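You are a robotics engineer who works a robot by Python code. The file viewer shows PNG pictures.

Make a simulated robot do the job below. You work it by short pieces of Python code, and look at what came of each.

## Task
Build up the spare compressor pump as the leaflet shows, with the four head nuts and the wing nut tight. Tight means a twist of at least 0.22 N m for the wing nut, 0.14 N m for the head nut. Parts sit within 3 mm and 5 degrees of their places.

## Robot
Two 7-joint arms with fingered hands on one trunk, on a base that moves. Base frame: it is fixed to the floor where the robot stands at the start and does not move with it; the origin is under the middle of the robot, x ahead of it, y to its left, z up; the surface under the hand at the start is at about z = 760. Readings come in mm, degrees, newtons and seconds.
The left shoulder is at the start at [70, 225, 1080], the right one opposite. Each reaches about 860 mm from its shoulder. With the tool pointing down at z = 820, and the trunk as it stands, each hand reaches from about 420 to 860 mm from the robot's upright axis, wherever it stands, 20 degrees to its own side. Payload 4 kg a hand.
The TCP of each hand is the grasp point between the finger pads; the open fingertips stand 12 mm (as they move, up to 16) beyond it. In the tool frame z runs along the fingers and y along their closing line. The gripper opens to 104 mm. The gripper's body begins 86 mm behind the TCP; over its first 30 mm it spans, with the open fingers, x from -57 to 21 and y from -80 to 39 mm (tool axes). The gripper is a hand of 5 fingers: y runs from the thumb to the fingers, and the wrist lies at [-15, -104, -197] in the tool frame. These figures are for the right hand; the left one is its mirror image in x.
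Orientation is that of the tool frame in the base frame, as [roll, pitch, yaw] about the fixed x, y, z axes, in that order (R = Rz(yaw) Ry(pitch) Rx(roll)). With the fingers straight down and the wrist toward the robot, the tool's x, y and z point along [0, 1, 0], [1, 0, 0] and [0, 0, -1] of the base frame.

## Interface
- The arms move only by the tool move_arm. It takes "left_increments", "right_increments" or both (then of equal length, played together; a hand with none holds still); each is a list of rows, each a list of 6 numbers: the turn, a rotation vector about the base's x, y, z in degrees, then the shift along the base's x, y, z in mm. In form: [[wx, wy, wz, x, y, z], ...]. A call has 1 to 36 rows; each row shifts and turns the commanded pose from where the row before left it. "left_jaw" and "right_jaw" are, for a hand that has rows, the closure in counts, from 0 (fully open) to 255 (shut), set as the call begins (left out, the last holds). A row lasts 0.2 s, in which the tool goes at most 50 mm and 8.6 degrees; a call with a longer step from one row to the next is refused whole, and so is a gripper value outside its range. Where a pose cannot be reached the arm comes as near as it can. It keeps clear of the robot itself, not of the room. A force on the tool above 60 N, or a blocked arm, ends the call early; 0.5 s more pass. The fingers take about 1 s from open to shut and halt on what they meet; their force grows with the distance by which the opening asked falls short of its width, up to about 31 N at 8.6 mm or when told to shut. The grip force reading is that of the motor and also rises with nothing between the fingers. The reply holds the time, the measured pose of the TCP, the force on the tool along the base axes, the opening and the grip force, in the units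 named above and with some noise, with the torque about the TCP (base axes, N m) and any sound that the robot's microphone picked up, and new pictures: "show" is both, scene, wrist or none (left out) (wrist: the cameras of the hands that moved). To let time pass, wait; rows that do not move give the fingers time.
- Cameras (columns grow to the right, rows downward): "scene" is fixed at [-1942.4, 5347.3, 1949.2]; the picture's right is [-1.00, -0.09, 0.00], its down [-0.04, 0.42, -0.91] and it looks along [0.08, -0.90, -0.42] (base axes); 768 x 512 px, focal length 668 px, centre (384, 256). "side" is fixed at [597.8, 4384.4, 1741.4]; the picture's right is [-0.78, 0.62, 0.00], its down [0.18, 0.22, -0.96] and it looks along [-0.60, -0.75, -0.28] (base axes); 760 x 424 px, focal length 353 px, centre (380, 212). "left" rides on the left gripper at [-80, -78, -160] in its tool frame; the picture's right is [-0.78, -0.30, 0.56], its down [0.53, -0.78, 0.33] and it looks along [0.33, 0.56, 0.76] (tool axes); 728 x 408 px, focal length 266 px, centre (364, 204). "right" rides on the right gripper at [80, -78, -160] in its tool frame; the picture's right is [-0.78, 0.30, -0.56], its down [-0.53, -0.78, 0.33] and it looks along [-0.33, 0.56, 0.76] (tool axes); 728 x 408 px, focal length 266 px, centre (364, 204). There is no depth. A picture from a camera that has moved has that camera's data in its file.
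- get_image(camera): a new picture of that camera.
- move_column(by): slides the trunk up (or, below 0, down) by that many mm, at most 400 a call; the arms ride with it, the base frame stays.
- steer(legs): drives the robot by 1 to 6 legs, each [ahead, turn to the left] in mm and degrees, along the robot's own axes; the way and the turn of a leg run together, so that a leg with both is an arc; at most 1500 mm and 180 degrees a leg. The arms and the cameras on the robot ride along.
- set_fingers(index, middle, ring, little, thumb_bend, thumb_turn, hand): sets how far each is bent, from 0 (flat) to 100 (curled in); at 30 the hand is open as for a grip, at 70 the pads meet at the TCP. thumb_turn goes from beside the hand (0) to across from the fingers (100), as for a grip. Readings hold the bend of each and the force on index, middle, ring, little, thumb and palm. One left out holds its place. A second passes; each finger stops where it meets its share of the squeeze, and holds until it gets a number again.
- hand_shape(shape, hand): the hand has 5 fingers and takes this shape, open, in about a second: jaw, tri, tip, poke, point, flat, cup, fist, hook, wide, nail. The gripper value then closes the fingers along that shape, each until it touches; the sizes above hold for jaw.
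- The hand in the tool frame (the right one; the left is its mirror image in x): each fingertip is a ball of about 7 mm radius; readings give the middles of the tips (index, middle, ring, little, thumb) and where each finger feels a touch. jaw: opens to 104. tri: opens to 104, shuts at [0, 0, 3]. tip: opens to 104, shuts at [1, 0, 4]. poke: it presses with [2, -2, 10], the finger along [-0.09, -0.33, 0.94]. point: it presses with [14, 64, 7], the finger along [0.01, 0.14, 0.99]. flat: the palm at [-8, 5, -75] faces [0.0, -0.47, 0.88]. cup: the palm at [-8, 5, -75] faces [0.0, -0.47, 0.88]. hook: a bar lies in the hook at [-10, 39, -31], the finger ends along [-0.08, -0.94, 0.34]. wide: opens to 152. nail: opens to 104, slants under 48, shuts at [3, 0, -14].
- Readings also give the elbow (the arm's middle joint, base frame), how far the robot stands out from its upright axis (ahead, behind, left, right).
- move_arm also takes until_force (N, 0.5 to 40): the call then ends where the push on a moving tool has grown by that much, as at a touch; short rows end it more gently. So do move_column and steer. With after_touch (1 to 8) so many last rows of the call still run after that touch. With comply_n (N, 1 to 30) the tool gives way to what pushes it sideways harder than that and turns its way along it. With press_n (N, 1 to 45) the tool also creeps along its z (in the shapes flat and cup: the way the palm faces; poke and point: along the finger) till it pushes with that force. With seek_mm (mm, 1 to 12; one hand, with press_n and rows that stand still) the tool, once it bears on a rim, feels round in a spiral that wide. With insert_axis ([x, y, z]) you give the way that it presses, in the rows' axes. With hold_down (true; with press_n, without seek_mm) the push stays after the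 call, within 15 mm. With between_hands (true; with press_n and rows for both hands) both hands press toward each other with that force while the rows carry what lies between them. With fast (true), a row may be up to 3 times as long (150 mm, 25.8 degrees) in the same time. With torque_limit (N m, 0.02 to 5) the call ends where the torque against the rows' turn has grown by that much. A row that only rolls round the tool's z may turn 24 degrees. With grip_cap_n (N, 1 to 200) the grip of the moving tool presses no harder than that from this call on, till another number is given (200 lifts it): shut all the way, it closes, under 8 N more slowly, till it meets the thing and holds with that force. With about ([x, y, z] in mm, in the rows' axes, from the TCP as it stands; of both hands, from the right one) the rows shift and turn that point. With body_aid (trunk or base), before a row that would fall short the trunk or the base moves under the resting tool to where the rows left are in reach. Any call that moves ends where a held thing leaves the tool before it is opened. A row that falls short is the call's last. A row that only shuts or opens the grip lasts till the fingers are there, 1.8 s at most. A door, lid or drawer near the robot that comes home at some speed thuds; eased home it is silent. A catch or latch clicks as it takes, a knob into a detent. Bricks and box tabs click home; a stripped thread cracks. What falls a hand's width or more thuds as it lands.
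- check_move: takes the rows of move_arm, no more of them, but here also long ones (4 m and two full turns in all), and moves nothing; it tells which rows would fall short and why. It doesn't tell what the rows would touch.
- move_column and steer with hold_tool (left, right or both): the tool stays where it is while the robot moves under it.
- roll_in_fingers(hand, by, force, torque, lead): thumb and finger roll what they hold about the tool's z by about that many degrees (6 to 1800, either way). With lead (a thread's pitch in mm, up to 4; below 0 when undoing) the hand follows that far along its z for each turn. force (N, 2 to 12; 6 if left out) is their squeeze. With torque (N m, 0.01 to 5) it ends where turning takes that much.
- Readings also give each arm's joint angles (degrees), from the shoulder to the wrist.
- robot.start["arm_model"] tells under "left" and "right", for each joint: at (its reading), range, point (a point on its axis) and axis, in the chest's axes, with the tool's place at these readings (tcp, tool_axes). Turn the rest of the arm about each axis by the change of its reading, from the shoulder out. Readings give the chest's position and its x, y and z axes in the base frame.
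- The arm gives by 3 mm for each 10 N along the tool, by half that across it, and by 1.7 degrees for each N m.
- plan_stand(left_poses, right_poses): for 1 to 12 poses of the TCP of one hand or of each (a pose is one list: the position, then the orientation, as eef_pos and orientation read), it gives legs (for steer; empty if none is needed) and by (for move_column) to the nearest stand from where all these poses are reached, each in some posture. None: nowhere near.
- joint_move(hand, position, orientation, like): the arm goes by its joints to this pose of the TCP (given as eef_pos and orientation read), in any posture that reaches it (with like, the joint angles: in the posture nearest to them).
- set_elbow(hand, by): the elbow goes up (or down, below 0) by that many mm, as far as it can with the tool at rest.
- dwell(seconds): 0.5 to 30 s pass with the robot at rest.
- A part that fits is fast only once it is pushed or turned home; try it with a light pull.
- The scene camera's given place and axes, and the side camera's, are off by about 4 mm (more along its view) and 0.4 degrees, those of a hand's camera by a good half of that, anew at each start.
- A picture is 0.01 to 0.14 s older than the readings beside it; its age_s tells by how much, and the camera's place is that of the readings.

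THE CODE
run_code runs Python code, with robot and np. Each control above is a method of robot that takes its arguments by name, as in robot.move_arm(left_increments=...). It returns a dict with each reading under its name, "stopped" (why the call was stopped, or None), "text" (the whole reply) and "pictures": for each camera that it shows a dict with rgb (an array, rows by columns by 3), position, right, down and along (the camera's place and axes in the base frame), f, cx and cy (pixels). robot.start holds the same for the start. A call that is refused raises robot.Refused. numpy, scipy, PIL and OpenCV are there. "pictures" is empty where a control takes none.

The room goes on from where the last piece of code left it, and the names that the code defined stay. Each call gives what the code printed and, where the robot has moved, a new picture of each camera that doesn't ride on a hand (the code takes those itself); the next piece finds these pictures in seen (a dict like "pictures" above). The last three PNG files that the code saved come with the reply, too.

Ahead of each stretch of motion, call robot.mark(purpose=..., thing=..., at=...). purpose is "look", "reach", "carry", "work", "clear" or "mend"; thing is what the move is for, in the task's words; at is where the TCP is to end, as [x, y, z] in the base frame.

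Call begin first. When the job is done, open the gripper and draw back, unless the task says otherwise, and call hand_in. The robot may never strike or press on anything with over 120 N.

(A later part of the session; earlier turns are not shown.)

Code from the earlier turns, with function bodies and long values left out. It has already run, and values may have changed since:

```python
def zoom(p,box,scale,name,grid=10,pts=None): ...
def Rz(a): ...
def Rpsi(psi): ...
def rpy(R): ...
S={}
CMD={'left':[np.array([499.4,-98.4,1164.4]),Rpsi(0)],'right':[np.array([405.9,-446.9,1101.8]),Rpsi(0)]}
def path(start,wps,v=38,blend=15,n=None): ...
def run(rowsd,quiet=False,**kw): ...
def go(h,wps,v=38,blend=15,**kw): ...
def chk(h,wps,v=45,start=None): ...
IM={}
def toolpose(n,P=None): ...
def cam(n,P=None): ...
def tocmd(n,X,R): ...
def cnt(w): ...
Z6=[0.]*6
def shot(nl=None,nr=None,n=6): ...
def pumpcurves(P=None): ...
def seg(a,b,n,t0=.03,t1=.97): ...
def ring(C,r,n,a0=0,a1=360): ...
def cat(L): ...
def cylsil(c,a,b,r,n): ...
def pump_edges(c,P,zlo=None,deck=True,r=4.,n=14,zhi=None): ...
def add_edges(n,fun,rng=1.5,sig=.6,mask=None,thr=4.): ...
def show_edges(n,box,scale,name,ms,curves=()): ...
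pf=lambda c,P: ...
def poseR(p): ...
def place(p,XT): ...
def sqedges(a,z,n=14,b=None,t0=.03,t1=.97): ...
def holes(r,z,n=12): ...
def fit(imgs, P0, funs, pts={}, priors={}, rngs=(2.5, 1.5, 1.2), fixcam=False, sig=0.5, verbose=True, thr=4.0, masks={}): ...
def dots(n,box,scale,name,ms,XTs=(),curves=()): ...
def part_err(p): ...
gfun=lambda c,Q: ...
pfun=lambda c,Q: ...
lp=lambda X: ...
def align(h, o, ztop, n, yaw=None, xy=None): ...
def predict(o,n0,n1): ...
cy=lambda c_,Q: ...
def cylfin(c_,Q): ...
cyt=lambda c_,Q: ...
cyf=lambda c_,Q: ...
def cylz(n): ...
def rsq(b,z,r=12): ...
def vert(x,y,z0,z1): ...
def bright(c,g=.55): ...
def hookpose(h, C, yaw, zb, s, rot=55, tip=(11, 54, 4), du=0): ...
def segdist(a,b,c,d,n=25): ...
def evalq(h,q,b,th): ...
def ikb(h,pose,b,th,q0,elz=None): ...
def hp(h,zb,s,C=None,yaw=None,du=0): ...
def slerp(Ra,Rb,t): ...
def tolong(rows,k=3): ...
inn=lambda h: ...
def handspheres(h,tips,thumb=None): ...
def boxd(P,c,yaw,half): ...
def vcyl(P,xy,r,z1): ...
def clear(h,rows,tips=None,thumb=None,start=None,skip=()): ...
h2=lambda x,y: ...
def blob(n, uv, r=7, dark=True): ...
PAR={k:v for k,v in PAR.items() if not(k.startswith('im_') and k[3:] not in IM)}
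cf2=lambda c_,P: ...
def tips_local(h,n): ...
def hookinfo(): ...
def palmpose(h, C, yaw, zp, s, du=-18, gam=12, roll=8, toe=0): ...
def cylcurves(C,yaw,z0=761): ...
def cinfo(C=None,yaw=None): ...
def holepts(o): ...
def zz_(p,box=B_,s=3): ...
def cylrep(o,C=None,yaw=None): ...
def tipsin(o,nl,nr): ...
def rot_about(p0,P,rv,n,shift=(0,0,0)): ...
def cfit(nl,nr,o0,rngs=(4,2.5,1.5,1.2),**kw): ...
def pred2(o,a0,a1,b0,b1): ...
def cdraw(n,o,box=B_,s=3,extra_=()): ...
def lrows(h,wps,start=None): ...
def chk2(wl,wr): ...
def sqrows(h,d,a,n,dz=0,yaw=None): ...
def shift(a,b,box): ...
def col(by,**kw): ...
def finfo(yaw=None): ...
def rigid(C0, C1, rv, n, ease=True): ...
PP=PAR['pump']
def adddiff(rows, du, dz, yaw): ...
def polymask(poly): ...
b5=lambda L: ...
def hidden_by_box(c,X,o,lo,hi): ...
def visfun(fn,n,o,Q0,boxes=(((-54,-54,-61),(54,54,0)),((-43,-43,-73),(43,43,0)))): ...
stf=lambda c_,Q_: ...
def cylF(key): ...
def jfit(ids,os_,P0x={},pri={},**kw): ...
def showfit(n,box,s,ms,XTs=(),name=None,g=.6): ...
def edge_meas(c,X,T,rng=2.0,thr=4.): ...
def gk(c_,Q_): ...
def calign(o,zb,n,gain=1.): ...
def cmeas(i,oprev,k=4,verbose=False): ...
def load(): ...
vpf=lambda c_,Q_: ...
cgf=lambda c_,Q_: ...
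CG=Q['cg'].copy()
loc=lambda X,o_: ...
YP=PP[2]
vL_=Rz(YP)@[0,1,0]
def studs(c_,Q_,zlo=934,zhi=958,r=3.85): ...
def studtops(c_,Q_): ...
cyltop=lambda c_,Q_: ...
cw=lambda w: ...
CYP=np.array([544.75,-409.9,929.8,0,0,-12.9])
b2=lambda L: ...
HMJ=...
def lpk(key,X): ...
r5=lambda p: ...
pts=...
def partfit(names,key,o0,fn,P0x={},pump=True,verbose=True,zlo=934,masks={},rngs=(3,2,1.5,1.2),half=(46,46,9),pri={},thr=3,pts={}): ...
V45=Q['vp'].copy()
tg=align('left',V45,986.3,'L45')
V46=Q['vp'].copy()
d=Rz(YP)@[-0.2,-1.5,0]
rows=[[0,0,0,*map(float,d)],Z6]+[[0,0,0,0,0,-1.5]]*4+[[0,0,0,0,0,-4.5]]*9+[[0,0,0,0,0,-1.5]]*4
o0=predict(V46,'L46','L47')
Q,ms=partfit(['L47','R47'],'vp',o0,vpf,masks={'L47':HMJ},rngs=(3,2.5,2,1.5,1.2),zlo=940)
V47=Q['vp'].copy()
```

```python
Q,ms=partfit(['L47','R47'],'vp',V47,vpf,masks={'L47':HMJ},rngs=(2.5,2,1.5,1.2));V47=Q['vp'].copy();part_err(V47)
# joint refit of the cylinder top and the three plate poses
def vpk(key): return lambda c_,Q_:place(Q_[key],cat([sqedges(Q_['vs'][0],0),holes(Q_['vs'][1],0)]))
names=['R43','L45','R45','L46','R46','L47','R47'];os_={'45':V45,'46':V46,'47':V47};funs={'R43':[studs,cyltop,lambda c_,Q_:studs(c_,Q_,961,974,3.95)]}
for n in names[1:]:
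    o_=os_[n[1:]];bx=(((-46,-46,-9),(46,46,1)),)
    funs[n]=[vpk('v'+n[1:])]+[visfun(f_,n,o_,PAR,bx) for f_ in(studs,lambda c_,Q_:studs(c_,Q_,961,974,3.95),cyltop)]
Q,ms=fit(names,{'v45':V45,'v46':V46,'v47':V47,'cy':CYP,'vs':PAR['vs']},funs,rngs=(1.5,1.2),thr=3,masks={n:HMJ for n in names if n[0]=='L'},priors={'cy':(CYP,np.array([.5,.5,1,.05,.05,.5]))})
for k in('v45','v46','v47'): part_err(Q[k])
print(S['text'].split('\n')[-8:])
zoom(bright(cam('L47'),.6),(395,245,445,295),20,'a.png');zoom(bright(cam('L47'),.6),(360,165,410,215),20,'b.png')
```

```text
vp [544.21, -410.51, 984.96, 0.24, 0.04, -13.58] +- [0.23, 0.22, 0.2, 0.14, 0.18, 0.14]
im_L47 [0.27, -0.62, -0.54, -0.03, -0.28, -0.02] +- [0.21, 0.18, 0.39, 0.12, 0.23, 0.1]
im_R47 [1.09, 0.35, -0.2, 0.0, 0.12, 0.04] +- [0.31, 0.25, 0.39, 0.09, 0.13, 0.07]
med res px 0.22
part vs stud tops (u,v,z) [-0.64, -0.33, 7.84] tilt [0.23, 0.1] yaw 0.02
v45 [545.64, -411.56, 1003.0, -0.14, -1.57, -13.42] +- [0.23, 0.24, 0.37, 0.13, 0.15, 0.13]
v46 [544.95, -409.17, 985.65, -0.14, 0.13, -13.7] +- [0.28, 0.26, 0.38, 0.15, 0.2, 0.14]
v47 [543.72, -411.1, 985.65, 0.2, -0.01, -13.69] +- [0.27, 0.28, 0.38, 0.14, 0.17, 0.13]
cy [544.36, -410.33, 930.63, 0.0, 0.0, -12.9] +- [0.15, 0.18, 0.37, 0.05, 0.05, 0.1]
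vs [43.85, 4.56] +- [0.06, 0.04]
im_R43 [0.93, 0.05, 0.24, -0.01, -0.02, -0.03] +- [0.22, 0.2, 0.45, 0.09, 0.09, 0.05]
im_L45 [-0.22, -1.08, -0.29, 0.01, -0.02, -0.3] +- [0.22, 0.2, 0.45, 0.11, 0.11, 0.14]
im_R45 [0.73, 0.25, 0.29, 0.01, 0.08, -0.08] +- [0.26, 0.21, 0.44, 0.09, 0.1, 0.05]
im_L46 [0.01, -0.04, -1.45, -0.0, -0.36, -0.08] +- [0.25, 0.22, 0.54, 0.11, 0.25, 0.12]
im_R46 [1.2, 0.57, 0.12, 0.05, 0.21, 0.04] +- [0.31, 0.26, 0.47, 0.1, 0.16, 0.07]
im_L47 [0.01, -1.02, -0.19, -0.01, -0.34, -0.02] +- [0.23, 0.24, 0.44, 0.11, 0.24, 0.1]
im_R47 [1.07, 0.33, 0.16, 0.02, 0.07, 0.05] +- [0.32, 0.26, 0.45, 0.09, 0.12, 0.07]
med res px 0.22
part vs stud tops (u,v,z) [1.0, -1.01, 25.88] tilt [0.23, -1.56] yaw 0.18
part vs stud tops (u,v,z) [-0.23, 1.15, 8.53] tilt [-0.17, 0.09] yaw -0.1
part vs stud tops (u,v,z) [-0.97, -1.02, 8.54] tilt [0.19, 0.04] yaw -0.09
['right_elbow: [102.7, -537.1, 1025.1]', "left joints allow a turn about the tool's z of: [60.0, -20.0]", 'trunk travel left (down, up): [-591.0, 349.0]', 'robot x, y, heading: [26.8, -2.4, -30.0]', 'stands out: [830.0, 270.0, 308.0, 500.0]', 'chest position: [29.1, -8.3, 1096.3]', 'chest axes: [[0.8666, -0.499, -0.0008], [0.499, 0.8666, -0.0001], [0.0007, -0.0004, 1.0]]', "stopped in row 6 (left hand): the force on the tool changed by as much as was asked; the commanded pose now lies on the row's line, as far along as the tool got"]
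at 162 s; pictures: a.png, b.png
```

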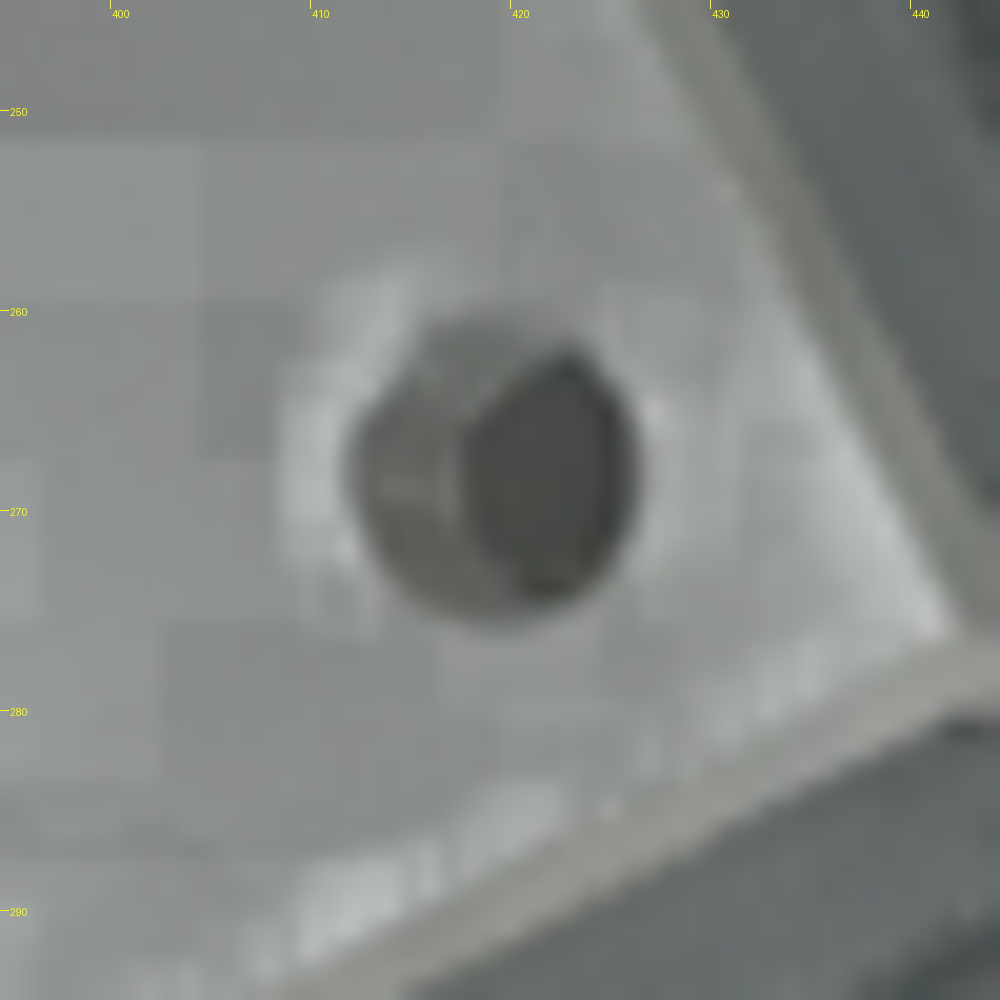

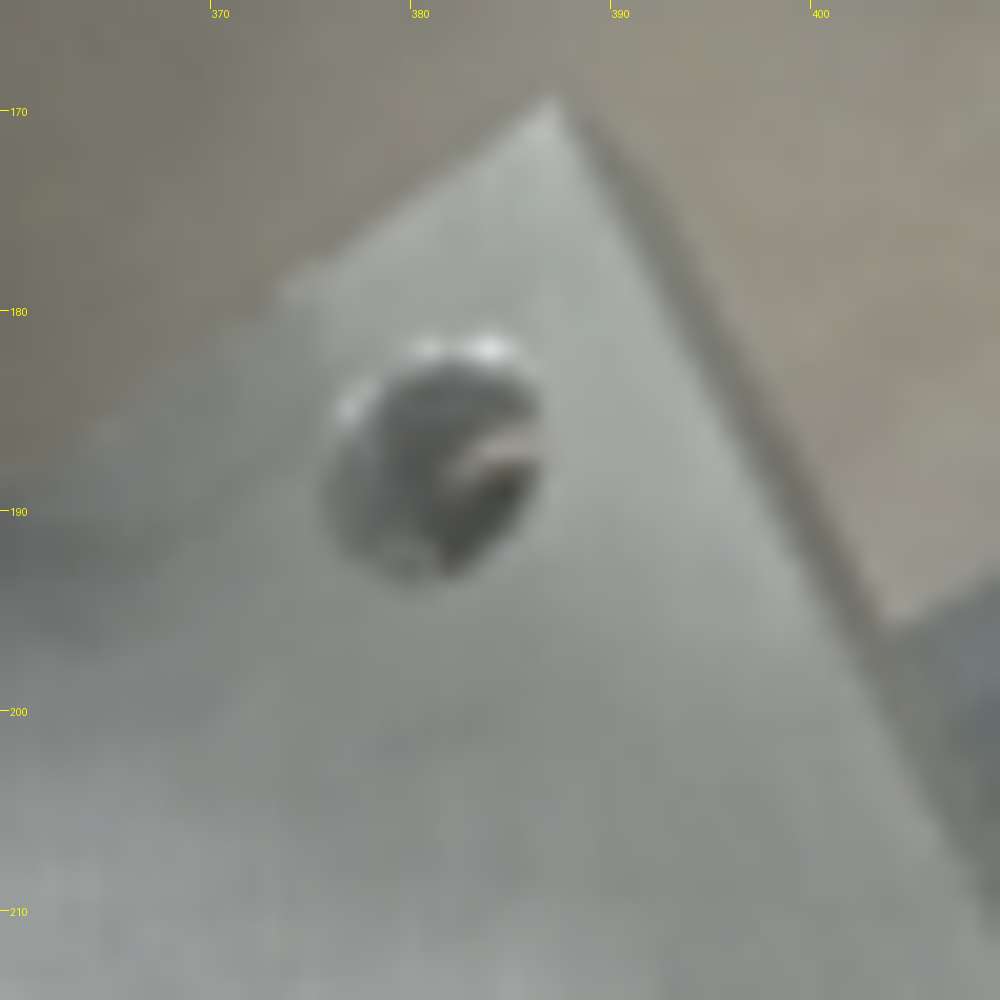

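```python
d=Rz(YP)@[0.8,0.7,0]
rows=[[0,0,0,*map(float,d)],Z6]+[[0,0,0,0,0,-1.5]]*4+[[0,0,0,0,0,-4.5]]*9+[[0,0,0,0,0,-1.5]]*4
run({'left':rows},until_force=5)
shot('L48','R48',3)
o0=predict(V47,'L47','L48');print('pred',o0)
Q,ms=partfit(['L48','R48'],'vp',o0,vpf,masks={'L48':HMJ},rngs=(3,2.5,2,1.5,1.2),zlo=940 if o0[2]<960 else 934);V48=Q['vp'].copy();part_err(V48)
for n,b in(('L48',(280,130,480,360)),('R48',(0,100,260,310))):
    c=cam(n);showfit(n,b,4,ms,[vpf(c,Q),studtops(c,Q),place(V48,sqedges(44,-6.3))],g=.9)
```

```text
STOPPED: stopped in row 15 (left hand): the force on the tool changed by as much as was asked; the commanded pose now lies on the row's line, as far along as the tool got
left t 165.2 pos [547.0, -410.1, 951.3] cmd [ 547.  -410.1  951.3] rpy [-177.7, 0.5, 76.0] F [13.1, -4.4, 7.0] T [0.08, 0.51, -0.12] 
  w 83.7 gf 23.9 [11.8, 5.0, 1.3, 0.1, 12.0, 0.1] q [99.5, -7.2, -94.9, 55.5, -113.0, 83.3, -99.5] el [449.3, -62.5, 1147.5] chest z 1096.9
  >> left_touch: [[-6.1, 40.9, 4.9], [11.5, 40.7, 5.2], [27.3, 40.0, 1.3], -, [-3.1, -31.4, 14.3]] | left joints allow a turn about the tool's z of: [60.0, -20.0] | stopped in row 15 (left hand): the force on the tool changed by as much as was asked; the commanded pose now lies on the row's line, as far along as the tool got
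pred [ 551.5 -409.2  954.6    0.1    0.9  -13.5]
vp [554.67, -409.2, 951.06, 0.73, -0.37, -14.91] +- [0.4, 0.34, 2.04, 0.42, 0.46, 0.27]
im_L48 [-0.46, -0.96, 1.6, -0.02, 0.0, -0.0] +- [0.27, 0.14, 1.99, 0.12, 0.12, 0.09]
im_R48 [2.23, -0.13, -1.6, -0.05, -0.0, 0.11] +- [0.29, 0.23, 1.99, 0.13, 0.12, 0.06]
med res px 0.17
part vs stud tops (u,v,z) [9.22, 3.41, -26.05] tilt [0.8, -0.19] yaw -1.31
at 165 s; pictures: scene, side, L48.png, R48.png
```

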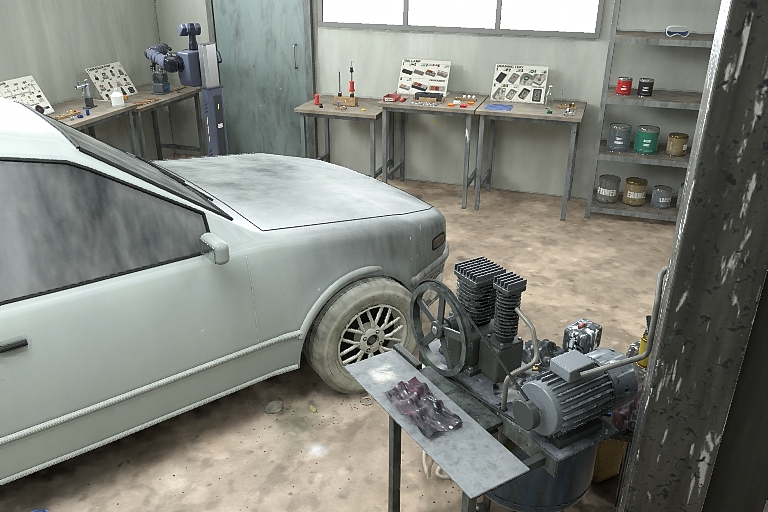

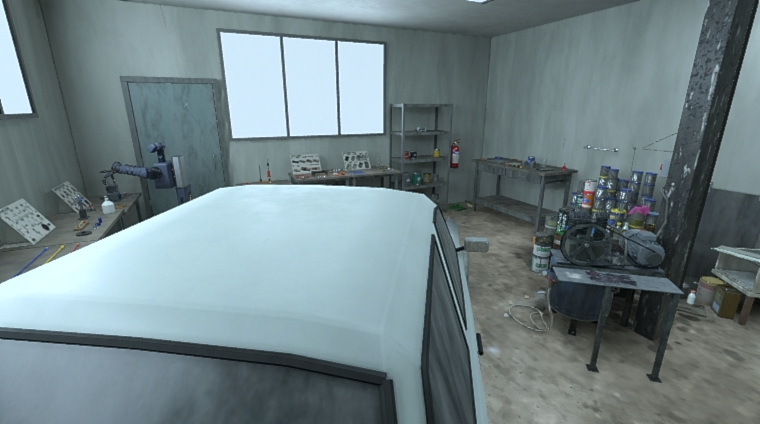

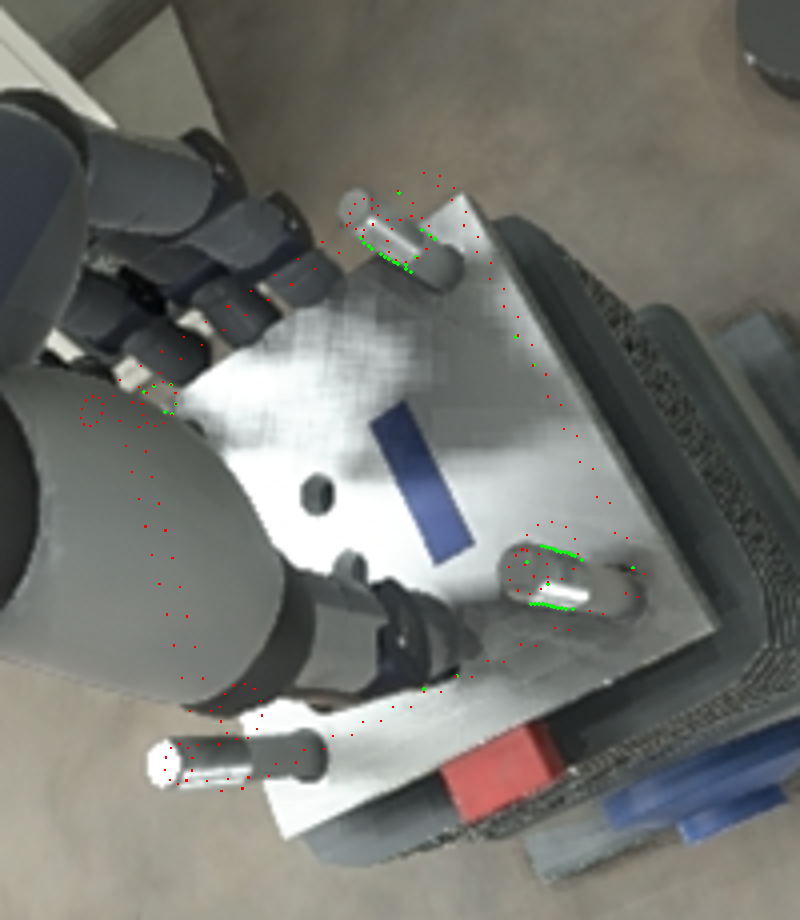

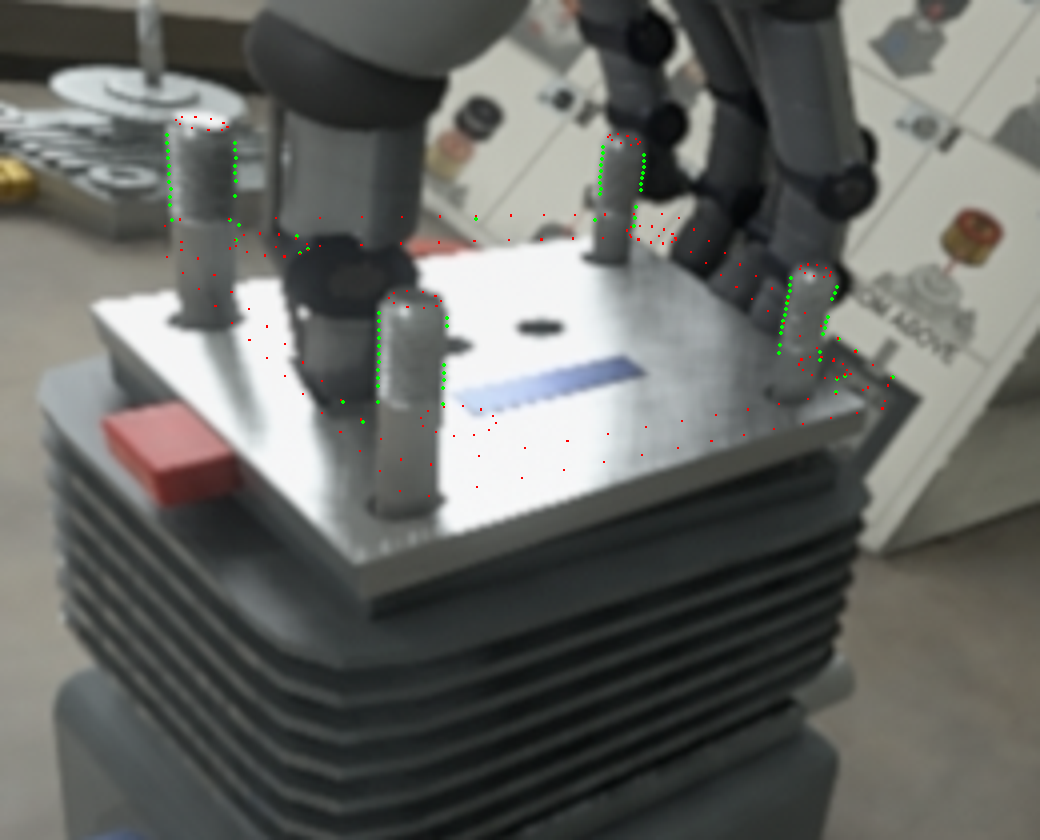

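```python
robot.mark(purpose='clear',thing='valve plate',at=[float(x) for x in CMD['left'][0]+[0,0,55]])
run({'left':[Z6]},left_jaw=cw(112))
print(S['left_fingertips'])
shot('L49','R49',3)
VS0=np.array([PP[0],PP[1],936.4,0,0,YP])
Q,ms=partfit(['L49','R49'],'vp',VS0,vpf,masks={'L49':HMJ},rngs=(3,2.5,2,1.5,1.2),zlo=940);V49=Q['vp'].copy();part_err(V49)
for n,b in(('L49',(280,130,480,360)),('R49',(0,100,260,310))):
    c=cam(n);showfit(n,b,4,ms,[vpf(c,Q),studtops(c,Q),place(V49,sqedges(44,-6.3))],g=.9)
```

```text
left t 167.4 pos [545.3, -411.2, 953.1] cmd [ 547.  -410.1  951.3] rpy [-177.7, 0.5, 76.0] F [0.0, -0.9, 1.5] T [0.03, -0.01, -0.02] 
  w 113.5 gf 0.0 [0.1, 0.0, 0.0, 0.0, 0.0, 0.1] q [99.6, -7.2, -95.0, 55.5, -112.8, 83.3, -99.6] el [449.2, -62.9, 1149.1] chest z 1095.8
  >> left_mean force: [6.97, -2.82, -0.34] | right_mean force: [0.17, 0.09, 0.23] | left joints allow a turn about the tool's z of: [60.0, -20.0]
[[-5.6, 62.2, 0.5], [11.2, 62.9, 0.7], [27.2, 64.0, -1.0], [43.6, 57.9, -20.0], [-0.2, -63.0, -1.2]]
vp [544.68, -410.33, 938.37, 0.33, 0.14, -13.67] +- [0.2, 0.16, 0.64, 0.17, 0.2, 0.12]
im_L49 [-0.11, -0.75, 0.16, -0.05, -0.03, -0.05] +- [0.18, 0.1, 0.58, 0.12, 0.12, 0.07]
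im_R49 [0.07, 0.02, -0.15, -0.07, -0.04, -0.09] +- [0.27, 0.24, 0.58, 0.13, 0.12, 0.06]
med res px 0.23
part vs stud tops (u,v,z) [-0.22, -0.04, -38.74] tilt [0.29, 0.21] yaw -0.07
at 167 s; pictures: scene, side, L49.png, R49.png
```

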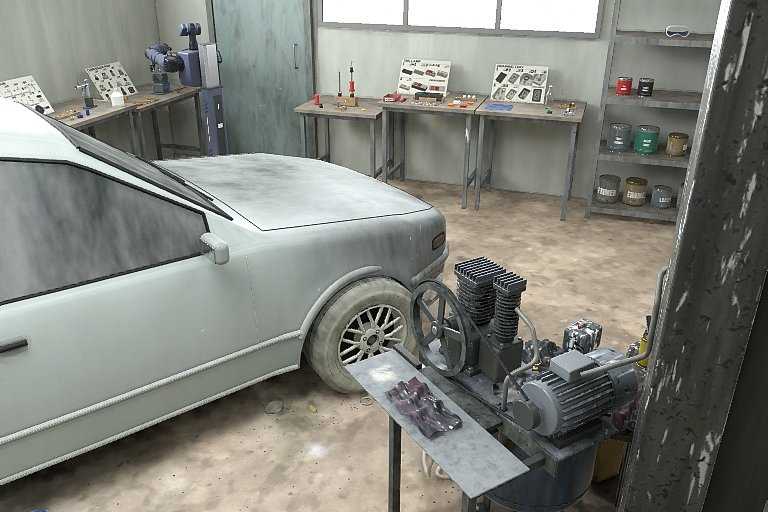

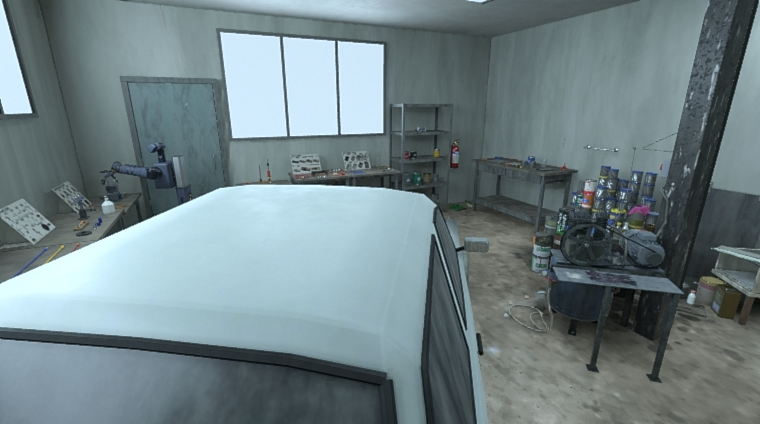

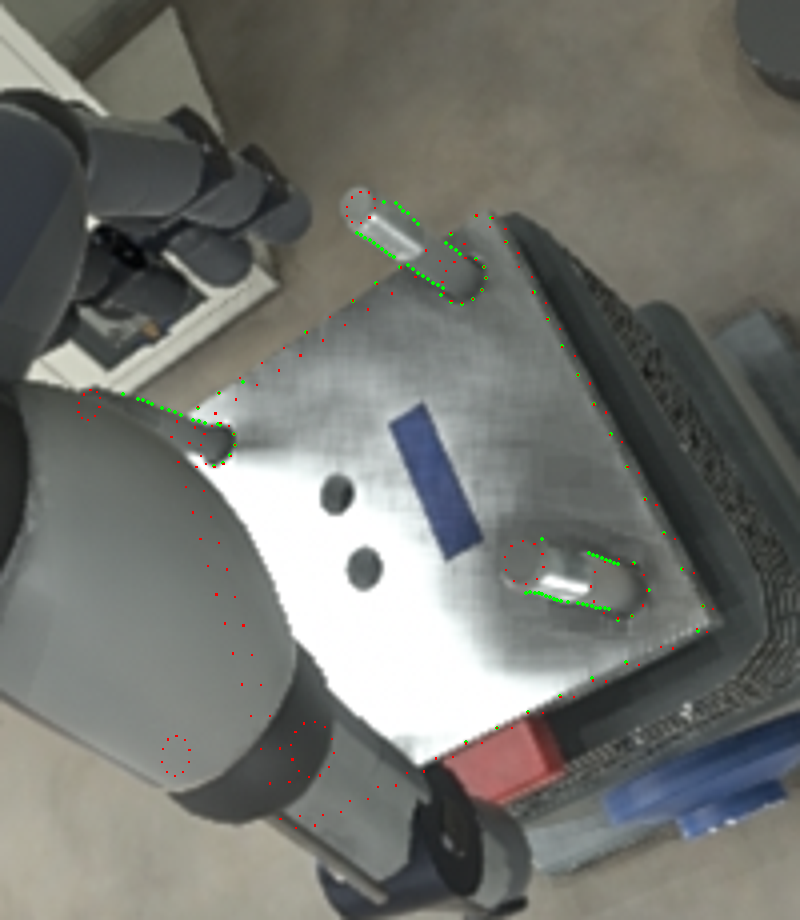

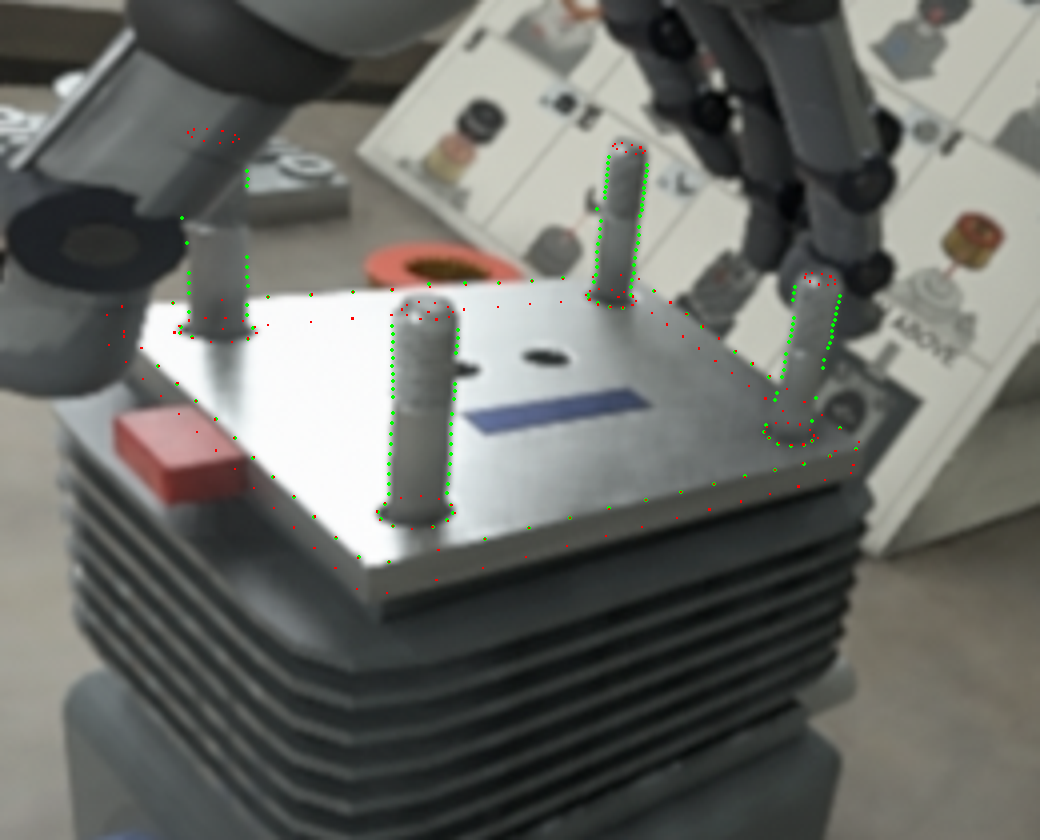

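```python
gc=CG[:3]+Rz(CG[5])@[0,-3,0];gc[2]=775.3;RC=Rpsi(CG[5])
p0=CMD['left'][0]
wps=[(p0+[0,0,45],None),(p0+vL_*130+[0,0,35],RC),(gc+[0,0,75]-vL_*30,RC),(gc+[0,0,22],RC)]
chk('left',wps+[(gc,RC)])
robot.mark(purpose='reach',thing='copper gasket',at=[float(x) for x in gc])
go('left',wps,v=42,blend=25,left_jaw=cw(106))
shot('L50',None,3)
Q,ms=fit(['L50'],{'cg':CG},{'L50':[cgf]},rngs=(3,2,1.5,1.2),masks={'L50':HMJ},priors={'cg':(CG,np.array([.6,.6,.5,.02,.02,.2]))})
C50=Q['cg'].copy();print(toolpose('L50')[0],CMD['left'][0])
c=cam('L50');showfit('L50',(280,130,500,380),4,ms,[cgf(c,Q)],g=1)
```

```text
every row is in reach
left fingertips at the last pose, as now bent (base frame): [[606.0, 75.0, 772.0], [611.0, 92.0, 771.0], [616.0, 107.0, 773.0], [614.0, 124.0, 792.0], [486.0, 111.0, 772.0]]
left t 171.9 pos [548.7, 95.8, 794.8] cmd [554.4  97.3 797.3] rpy [179.7, -0.4, 76.0] F [-0.7, -0.4, -0.5] T [0.0, 0.02, 0.03] 
  w 97.6 gf 0.1 [0.0, 0.1, 0.1, 0.1, 0.0, 0.0] q [86.7, 88.2, -112.1, 137.5, -148.3, 63.9, -97.2] el [390.2, 423.6, 1088.3] chest z 1095.8
  >> left joints allow a turn about the tool's z of: [40.0, -300.0]
cg [555.28, 100.31, 775.82, 0.01, 0.0, -13.64] +- [0.57, 0.54, 0.44, 0.02, 0.02, 0.14]
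im_L50 [-0.58, -0.35, -0.24, -0.04, 0.01, -0.01] +- [0.59, 0.54, 0.48, 0.12, 0.11, 0.11]
med res px 0.29
[548.7  94.7 794.7] [554.4  97.3 797.3]
at 173 s; pictures: scene, side, L50.png
```

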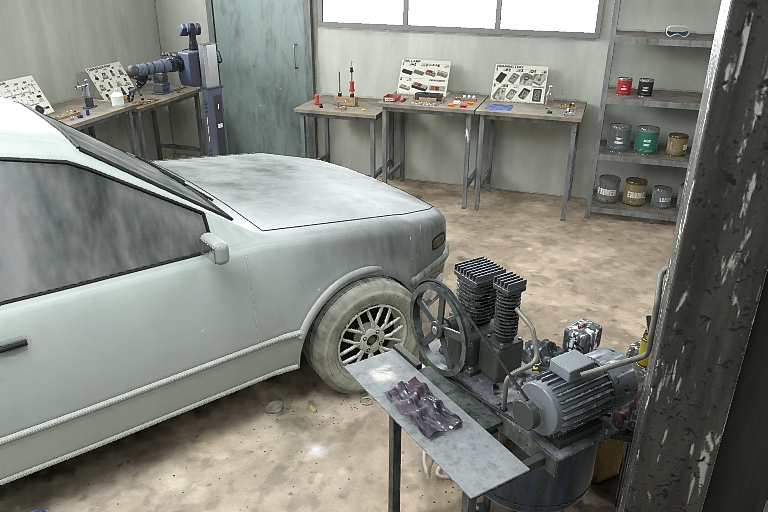

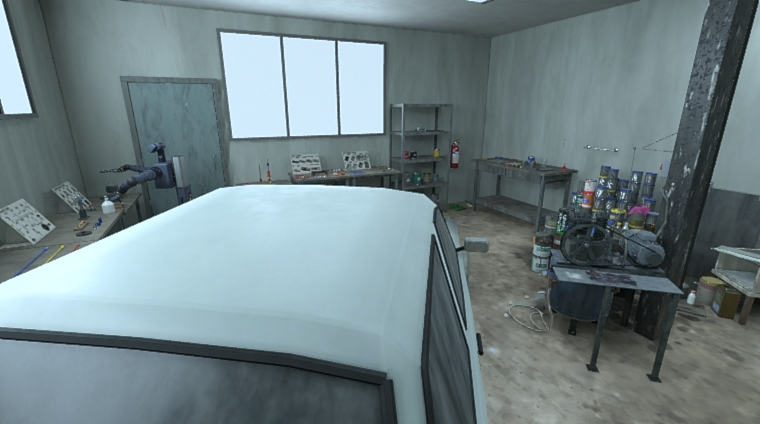

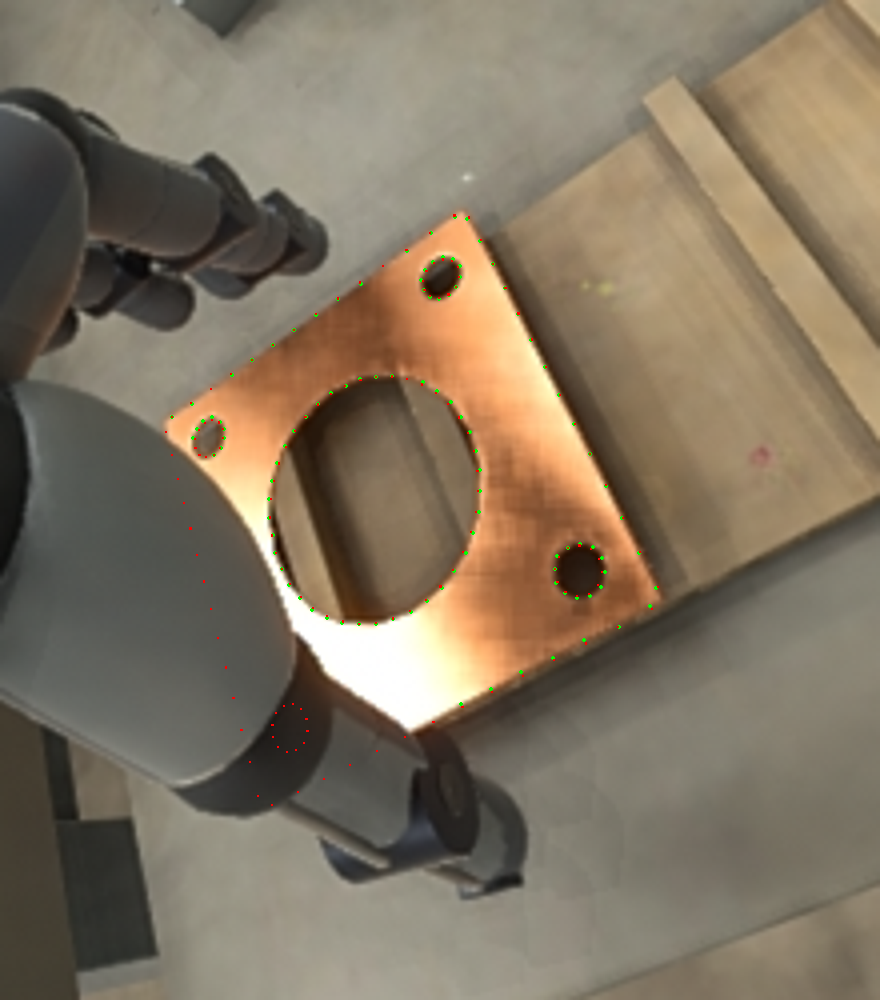

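```python
print(S['left_fingertips'])
gc=C50[:3]+Rz(C50[5])@[0,-3,0];gc[2]=775.3
tg=tocmd('L50',gc,Rpsi(C50[5]))
go('left',[(tg[0]+[0,0,12],tg[1]),tg],v=10,blend=3,until_force=5)
print(S['left_fingertips'])
if not S.get('stopped'):
    run({'left':[Z6]*2},left_jaw=cw(76),grip_cap_n=14)
    print(S['left_fingertips'])
shot('L51',None,3)
Q,ms=fit(['L51'],{'cg':C50},{'L51':[cgf]},rngs=(3,2,1.5,1.2),fixcam=True,masks={'L51':HMJ});C51=Q['cg'].copy()
c=cam('L51');showfit('L51',(280,130,500,380),4,ms,[cgf(c,Q)],g=1)
```

```text
[[-6.1, 54.6, 4.1], [10.9, 60.6, 2.3], [27.1, 61.0, -1.2], [43.6, 57.9, -20.0], [-0.8, -59.4, 0.7]]
left t 176.7 pos [554.1, 98.8, 773.2] cmd [560.3 100.  777.9] rpy [179.6, 0.1, 76.5] F [-0.6, 0.8, -1.3] T [0.0, 0.0, -0.01] 
  w 97.5 gf 0.1 [0.0, 0.0, 0.1, 0.1, 0.0, 0.1] q [84.0, 87.0, -113.5, 134.9, -152.2, 61.0, -94.2] el [394.6, 422.1, 1084.1] chest z 1095.2
  >> left joints allow a turn about the tool's z of: [40.0, -300.0]
[[-5.8, 55.5, 3.0], [10.9, 60.6, 2.3], [27.1, 61.0, -1.2], [43.6, 57.9, -20.0], [-0.8, -59.4, 0.7]]
left t 178.2 pos [554.0, 98.7, 773.0] cmd [560.3 100.  777.9] rpy [179.7, 0.1, 76.5] F [-0.9, -0.1, -0.3] T [0.0, 0.05, -0.01] 
  w 85.6 gf 14.1 [8.1, 1.2, 2.5, 0.1, 12.9, 0.0] q [84.0, 87.0, -113.5, 134.9, -152.1, 61.0, -94.3] el [397.4, 422.6, 1083.3] chest z 1095.2
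  >> left_mean force: [-0.4, 0.16, -0.28] | left_touch: [[-7.0, 46.9, -2.8], [11.3, 47.0, -3.1], [28.1, 46.9, -4.2], -, [-1.0, -41.0, -1.6]] | right_mean force: [0.17, -0.02, 0.12] | left joints allow a turn about the tool's z of: [40.0, -300.0]
[[-6.4, 51.3, 3.4], [11.5, 48.4, 3.9], [27.6, 51.1, -0.4], [41.4, 45.0, -13.2], [-1.1, -45.6, 4.0]]
cg [559.13, 100.62, 773.24, -1.83, -0.84, -13.18] +- [0.52, 0.2, 0.82, 0.49, 0.74, 0.25]
med res px 0.33
at 178 s; pictures: scene, side, L51.png
```

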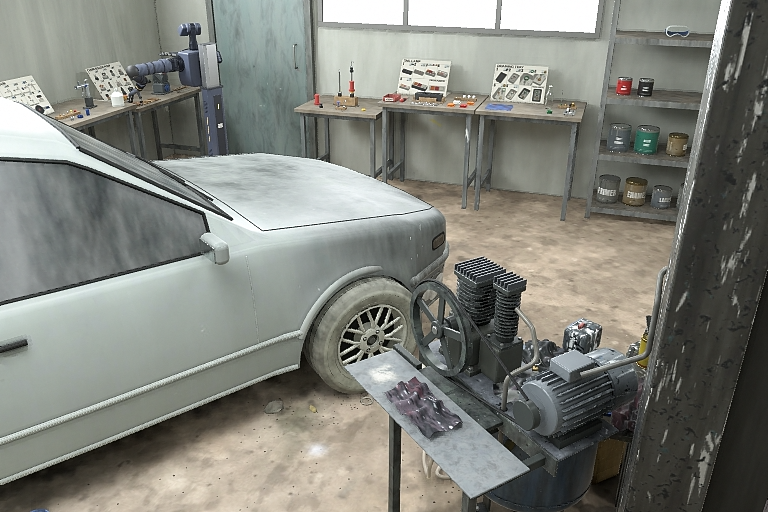

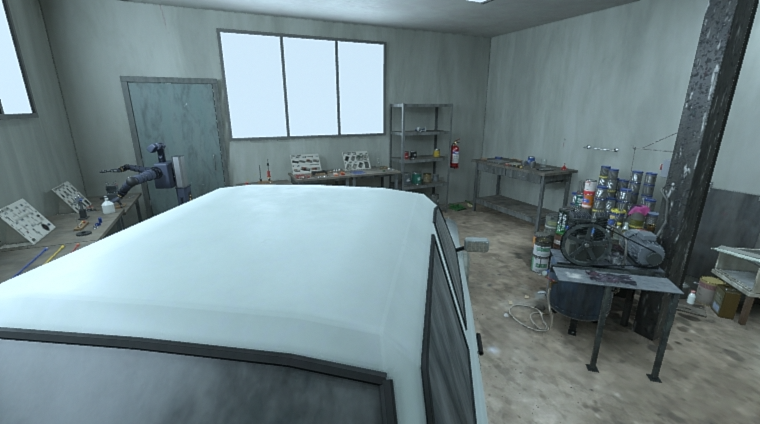

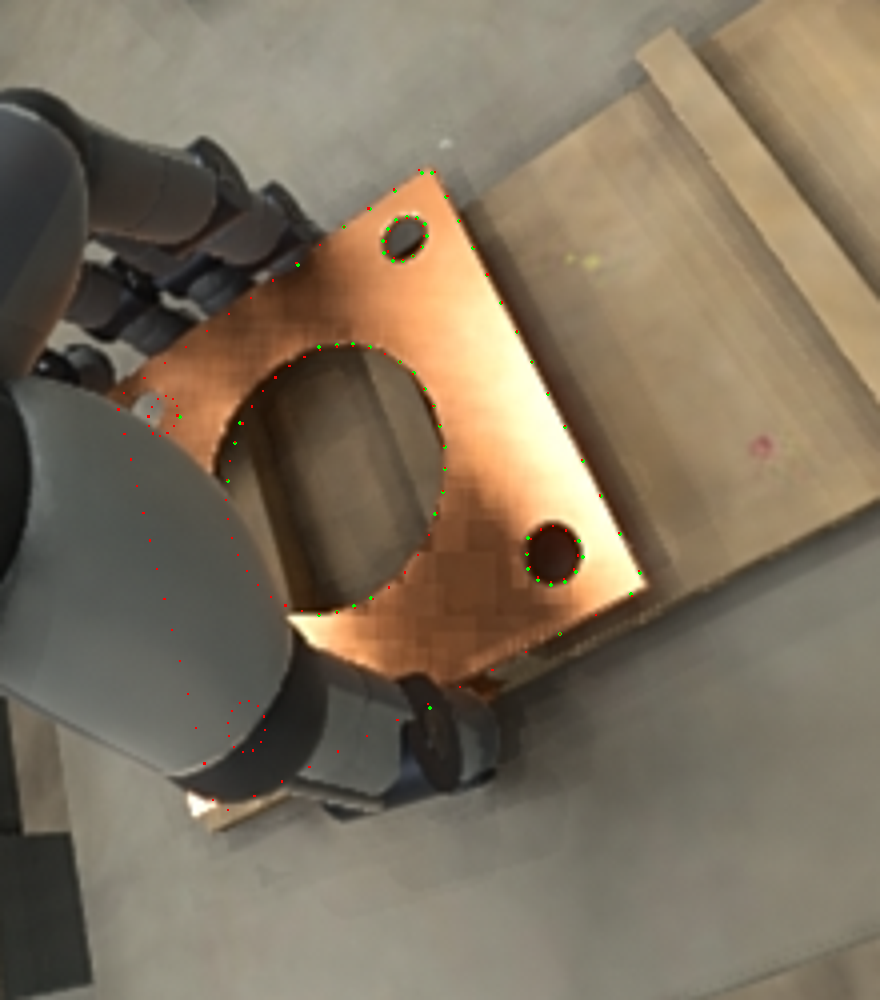

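```python
c0=C50+np.r_[Rz(C50[5])@[3.3,0,0],0,0,0]
HMC=polymask([(280+x/4,130+y/4) for x,y in [(-900,1500),(-900,80),(0,80),(210,125),(300,190),(325,235),(260,285),(150,365),(110,390),(200,450),(300,620),(400,665),(510,700),(510,800),(300,1500)]])
Q,ms=fit(['L51'],{'cg':c0},{'L51':[cgf]},rngs=(4,3,2,1.5,1.2),fixcam=True,masks={'L51':HMC},priors={'cg':(c0,np.array([3,3,1.5,.5,.5,2]))});C51=Q['cg'].copy()
hov=align('left',C51,996,'L51');print(hov[0],rpy(hov[1]))
p0=CMD['left'][0]
wps=[(p0+[0,0,45],None),(hov[0]+vL_*170+[0,0,-3],hov[1]),hov]
robot.mark(purpose='carry',thing='copper gasket',at=[float(x) for x in hov[0]-[6,1,53]])
rows=[[0,0,0,0,0,4.]]+path([p0+[0,0,4],CMD['left'][1]],wps,42,25)+[Z6]*2
run({'left':rows})
shot('L52','R52',4)
PAR['vp']=V49.copy()
def partfit(names,key,o0,fn,P0x={},verbose=True,zlo=941,masks={},rngs=(3,2,1.5,1.2),half=(46,46,3),pri={},thr=3,pts={},base=None):
    funs={};base=base or (lambda c_,Q_:place(Q_['vp'],sqedges(43.9,0)))
    for n in names:
        bx=(((-half[0],-half[1],-half[2]),(half[0],half[1],1)),)
        funs[n]=[fn[n] if isinstance(fn,dict) else fn]+[visfun(f_,n,o0,PAR,bx) for f_ in (lambda c_,Q_:studs(c_,Q_,zlo,958),lambda c_,Q_:studs(c_,Q_,961,974,3.95),base)]
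    return fit(names,dict({key:o0},**P0x),funs,rngs=rngs,verbose=verbose,thr=thr,masks=masks,priors=pri,pts=pts)
o0=predict(C51,'L51','L52')
Q,ms=partfit(['L52','R52'],'cg',o0,cgf,masks={'L52':HMC},rngs=(4,3,2,1.5,1.2));C52=Q['cg'].copy();print('pred',o0);part_err(C52)
for n,b in(('L52',(280,130,480,360)),('R52',(0,70,260,290))):
    c=cam(n);showfit(n,b,4,ms,[cgf(c,Q),studs(c,Q),studtops(c,Q),place(V49,sqedges(43.9,0))],g=.9)
```

```text
cg [558.99, 100.66, 775.7, 2.17, -1.29, -12.76] +- [0.43, 0.17, 0.73, 0.39, 0.58, 0.19]
med res px 0.38
[ 546.1 -411.1  998.4] [-178.9    2.8   75.9]
left t 182.4 pos [538.6, -415.1, 994.9] cmd [ 546.1 -411.1  998.4] rpy [-179.5, 2.5, 75.9] F [-0.2, -0.5, -0.1] T [0.01, 0.03, 0.0] 
  w 84.3 gf 13.6 [8.7, 0.8, 2.9, 0.2, 12.5, 0.0] q [104.0, -7.1, -93.8, 56.6, -110.9, 84.4, -98.8] el [446.8, -57.5, 1172.3] chest z 1093.3
  >> left_mean force: [0.32, -0.36, -0.97] | left_touch: [[-6.0, 46.7, -3.2], [10.9, 46.9, -3.7], [28.4, 46.4, -4.8], -, [-0.8, -41.3, -1.9]] | right_mean force: [-0.37, 0.32, -0.03] | left joints allow a turn about the tool's z of: [60.0, -20.0]
cg [543.63, -413.2, 998.54, 2.74, -0.33, -12.75] +- [0.24, 0.23, 0.2, 0.14, 0.16, 0.16]
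im_L52 [0.73, 0.53, -1.36, 0.08, -0.06, -0.01] +- [0.25, 0.2, 0.41, 0.14, 0.13, 0.11]
im_R52 [0.45, 0.27, -0.29, -0.05, 0.03, -0.11] +- [0.27, 0.21, 0.37, 0.08, 0.09, 0.07]
med res px 0.32
pred [ 543.6 -413.4  997.9   -0.     0.1  -13.4]
part vs stud tops (u,v,z) [-0.56, -3.08, 21.42] tilt [2.74, 0.32] yaw 0.85
at 182 s; pictures: scene, side, L52.png, R52.png
```

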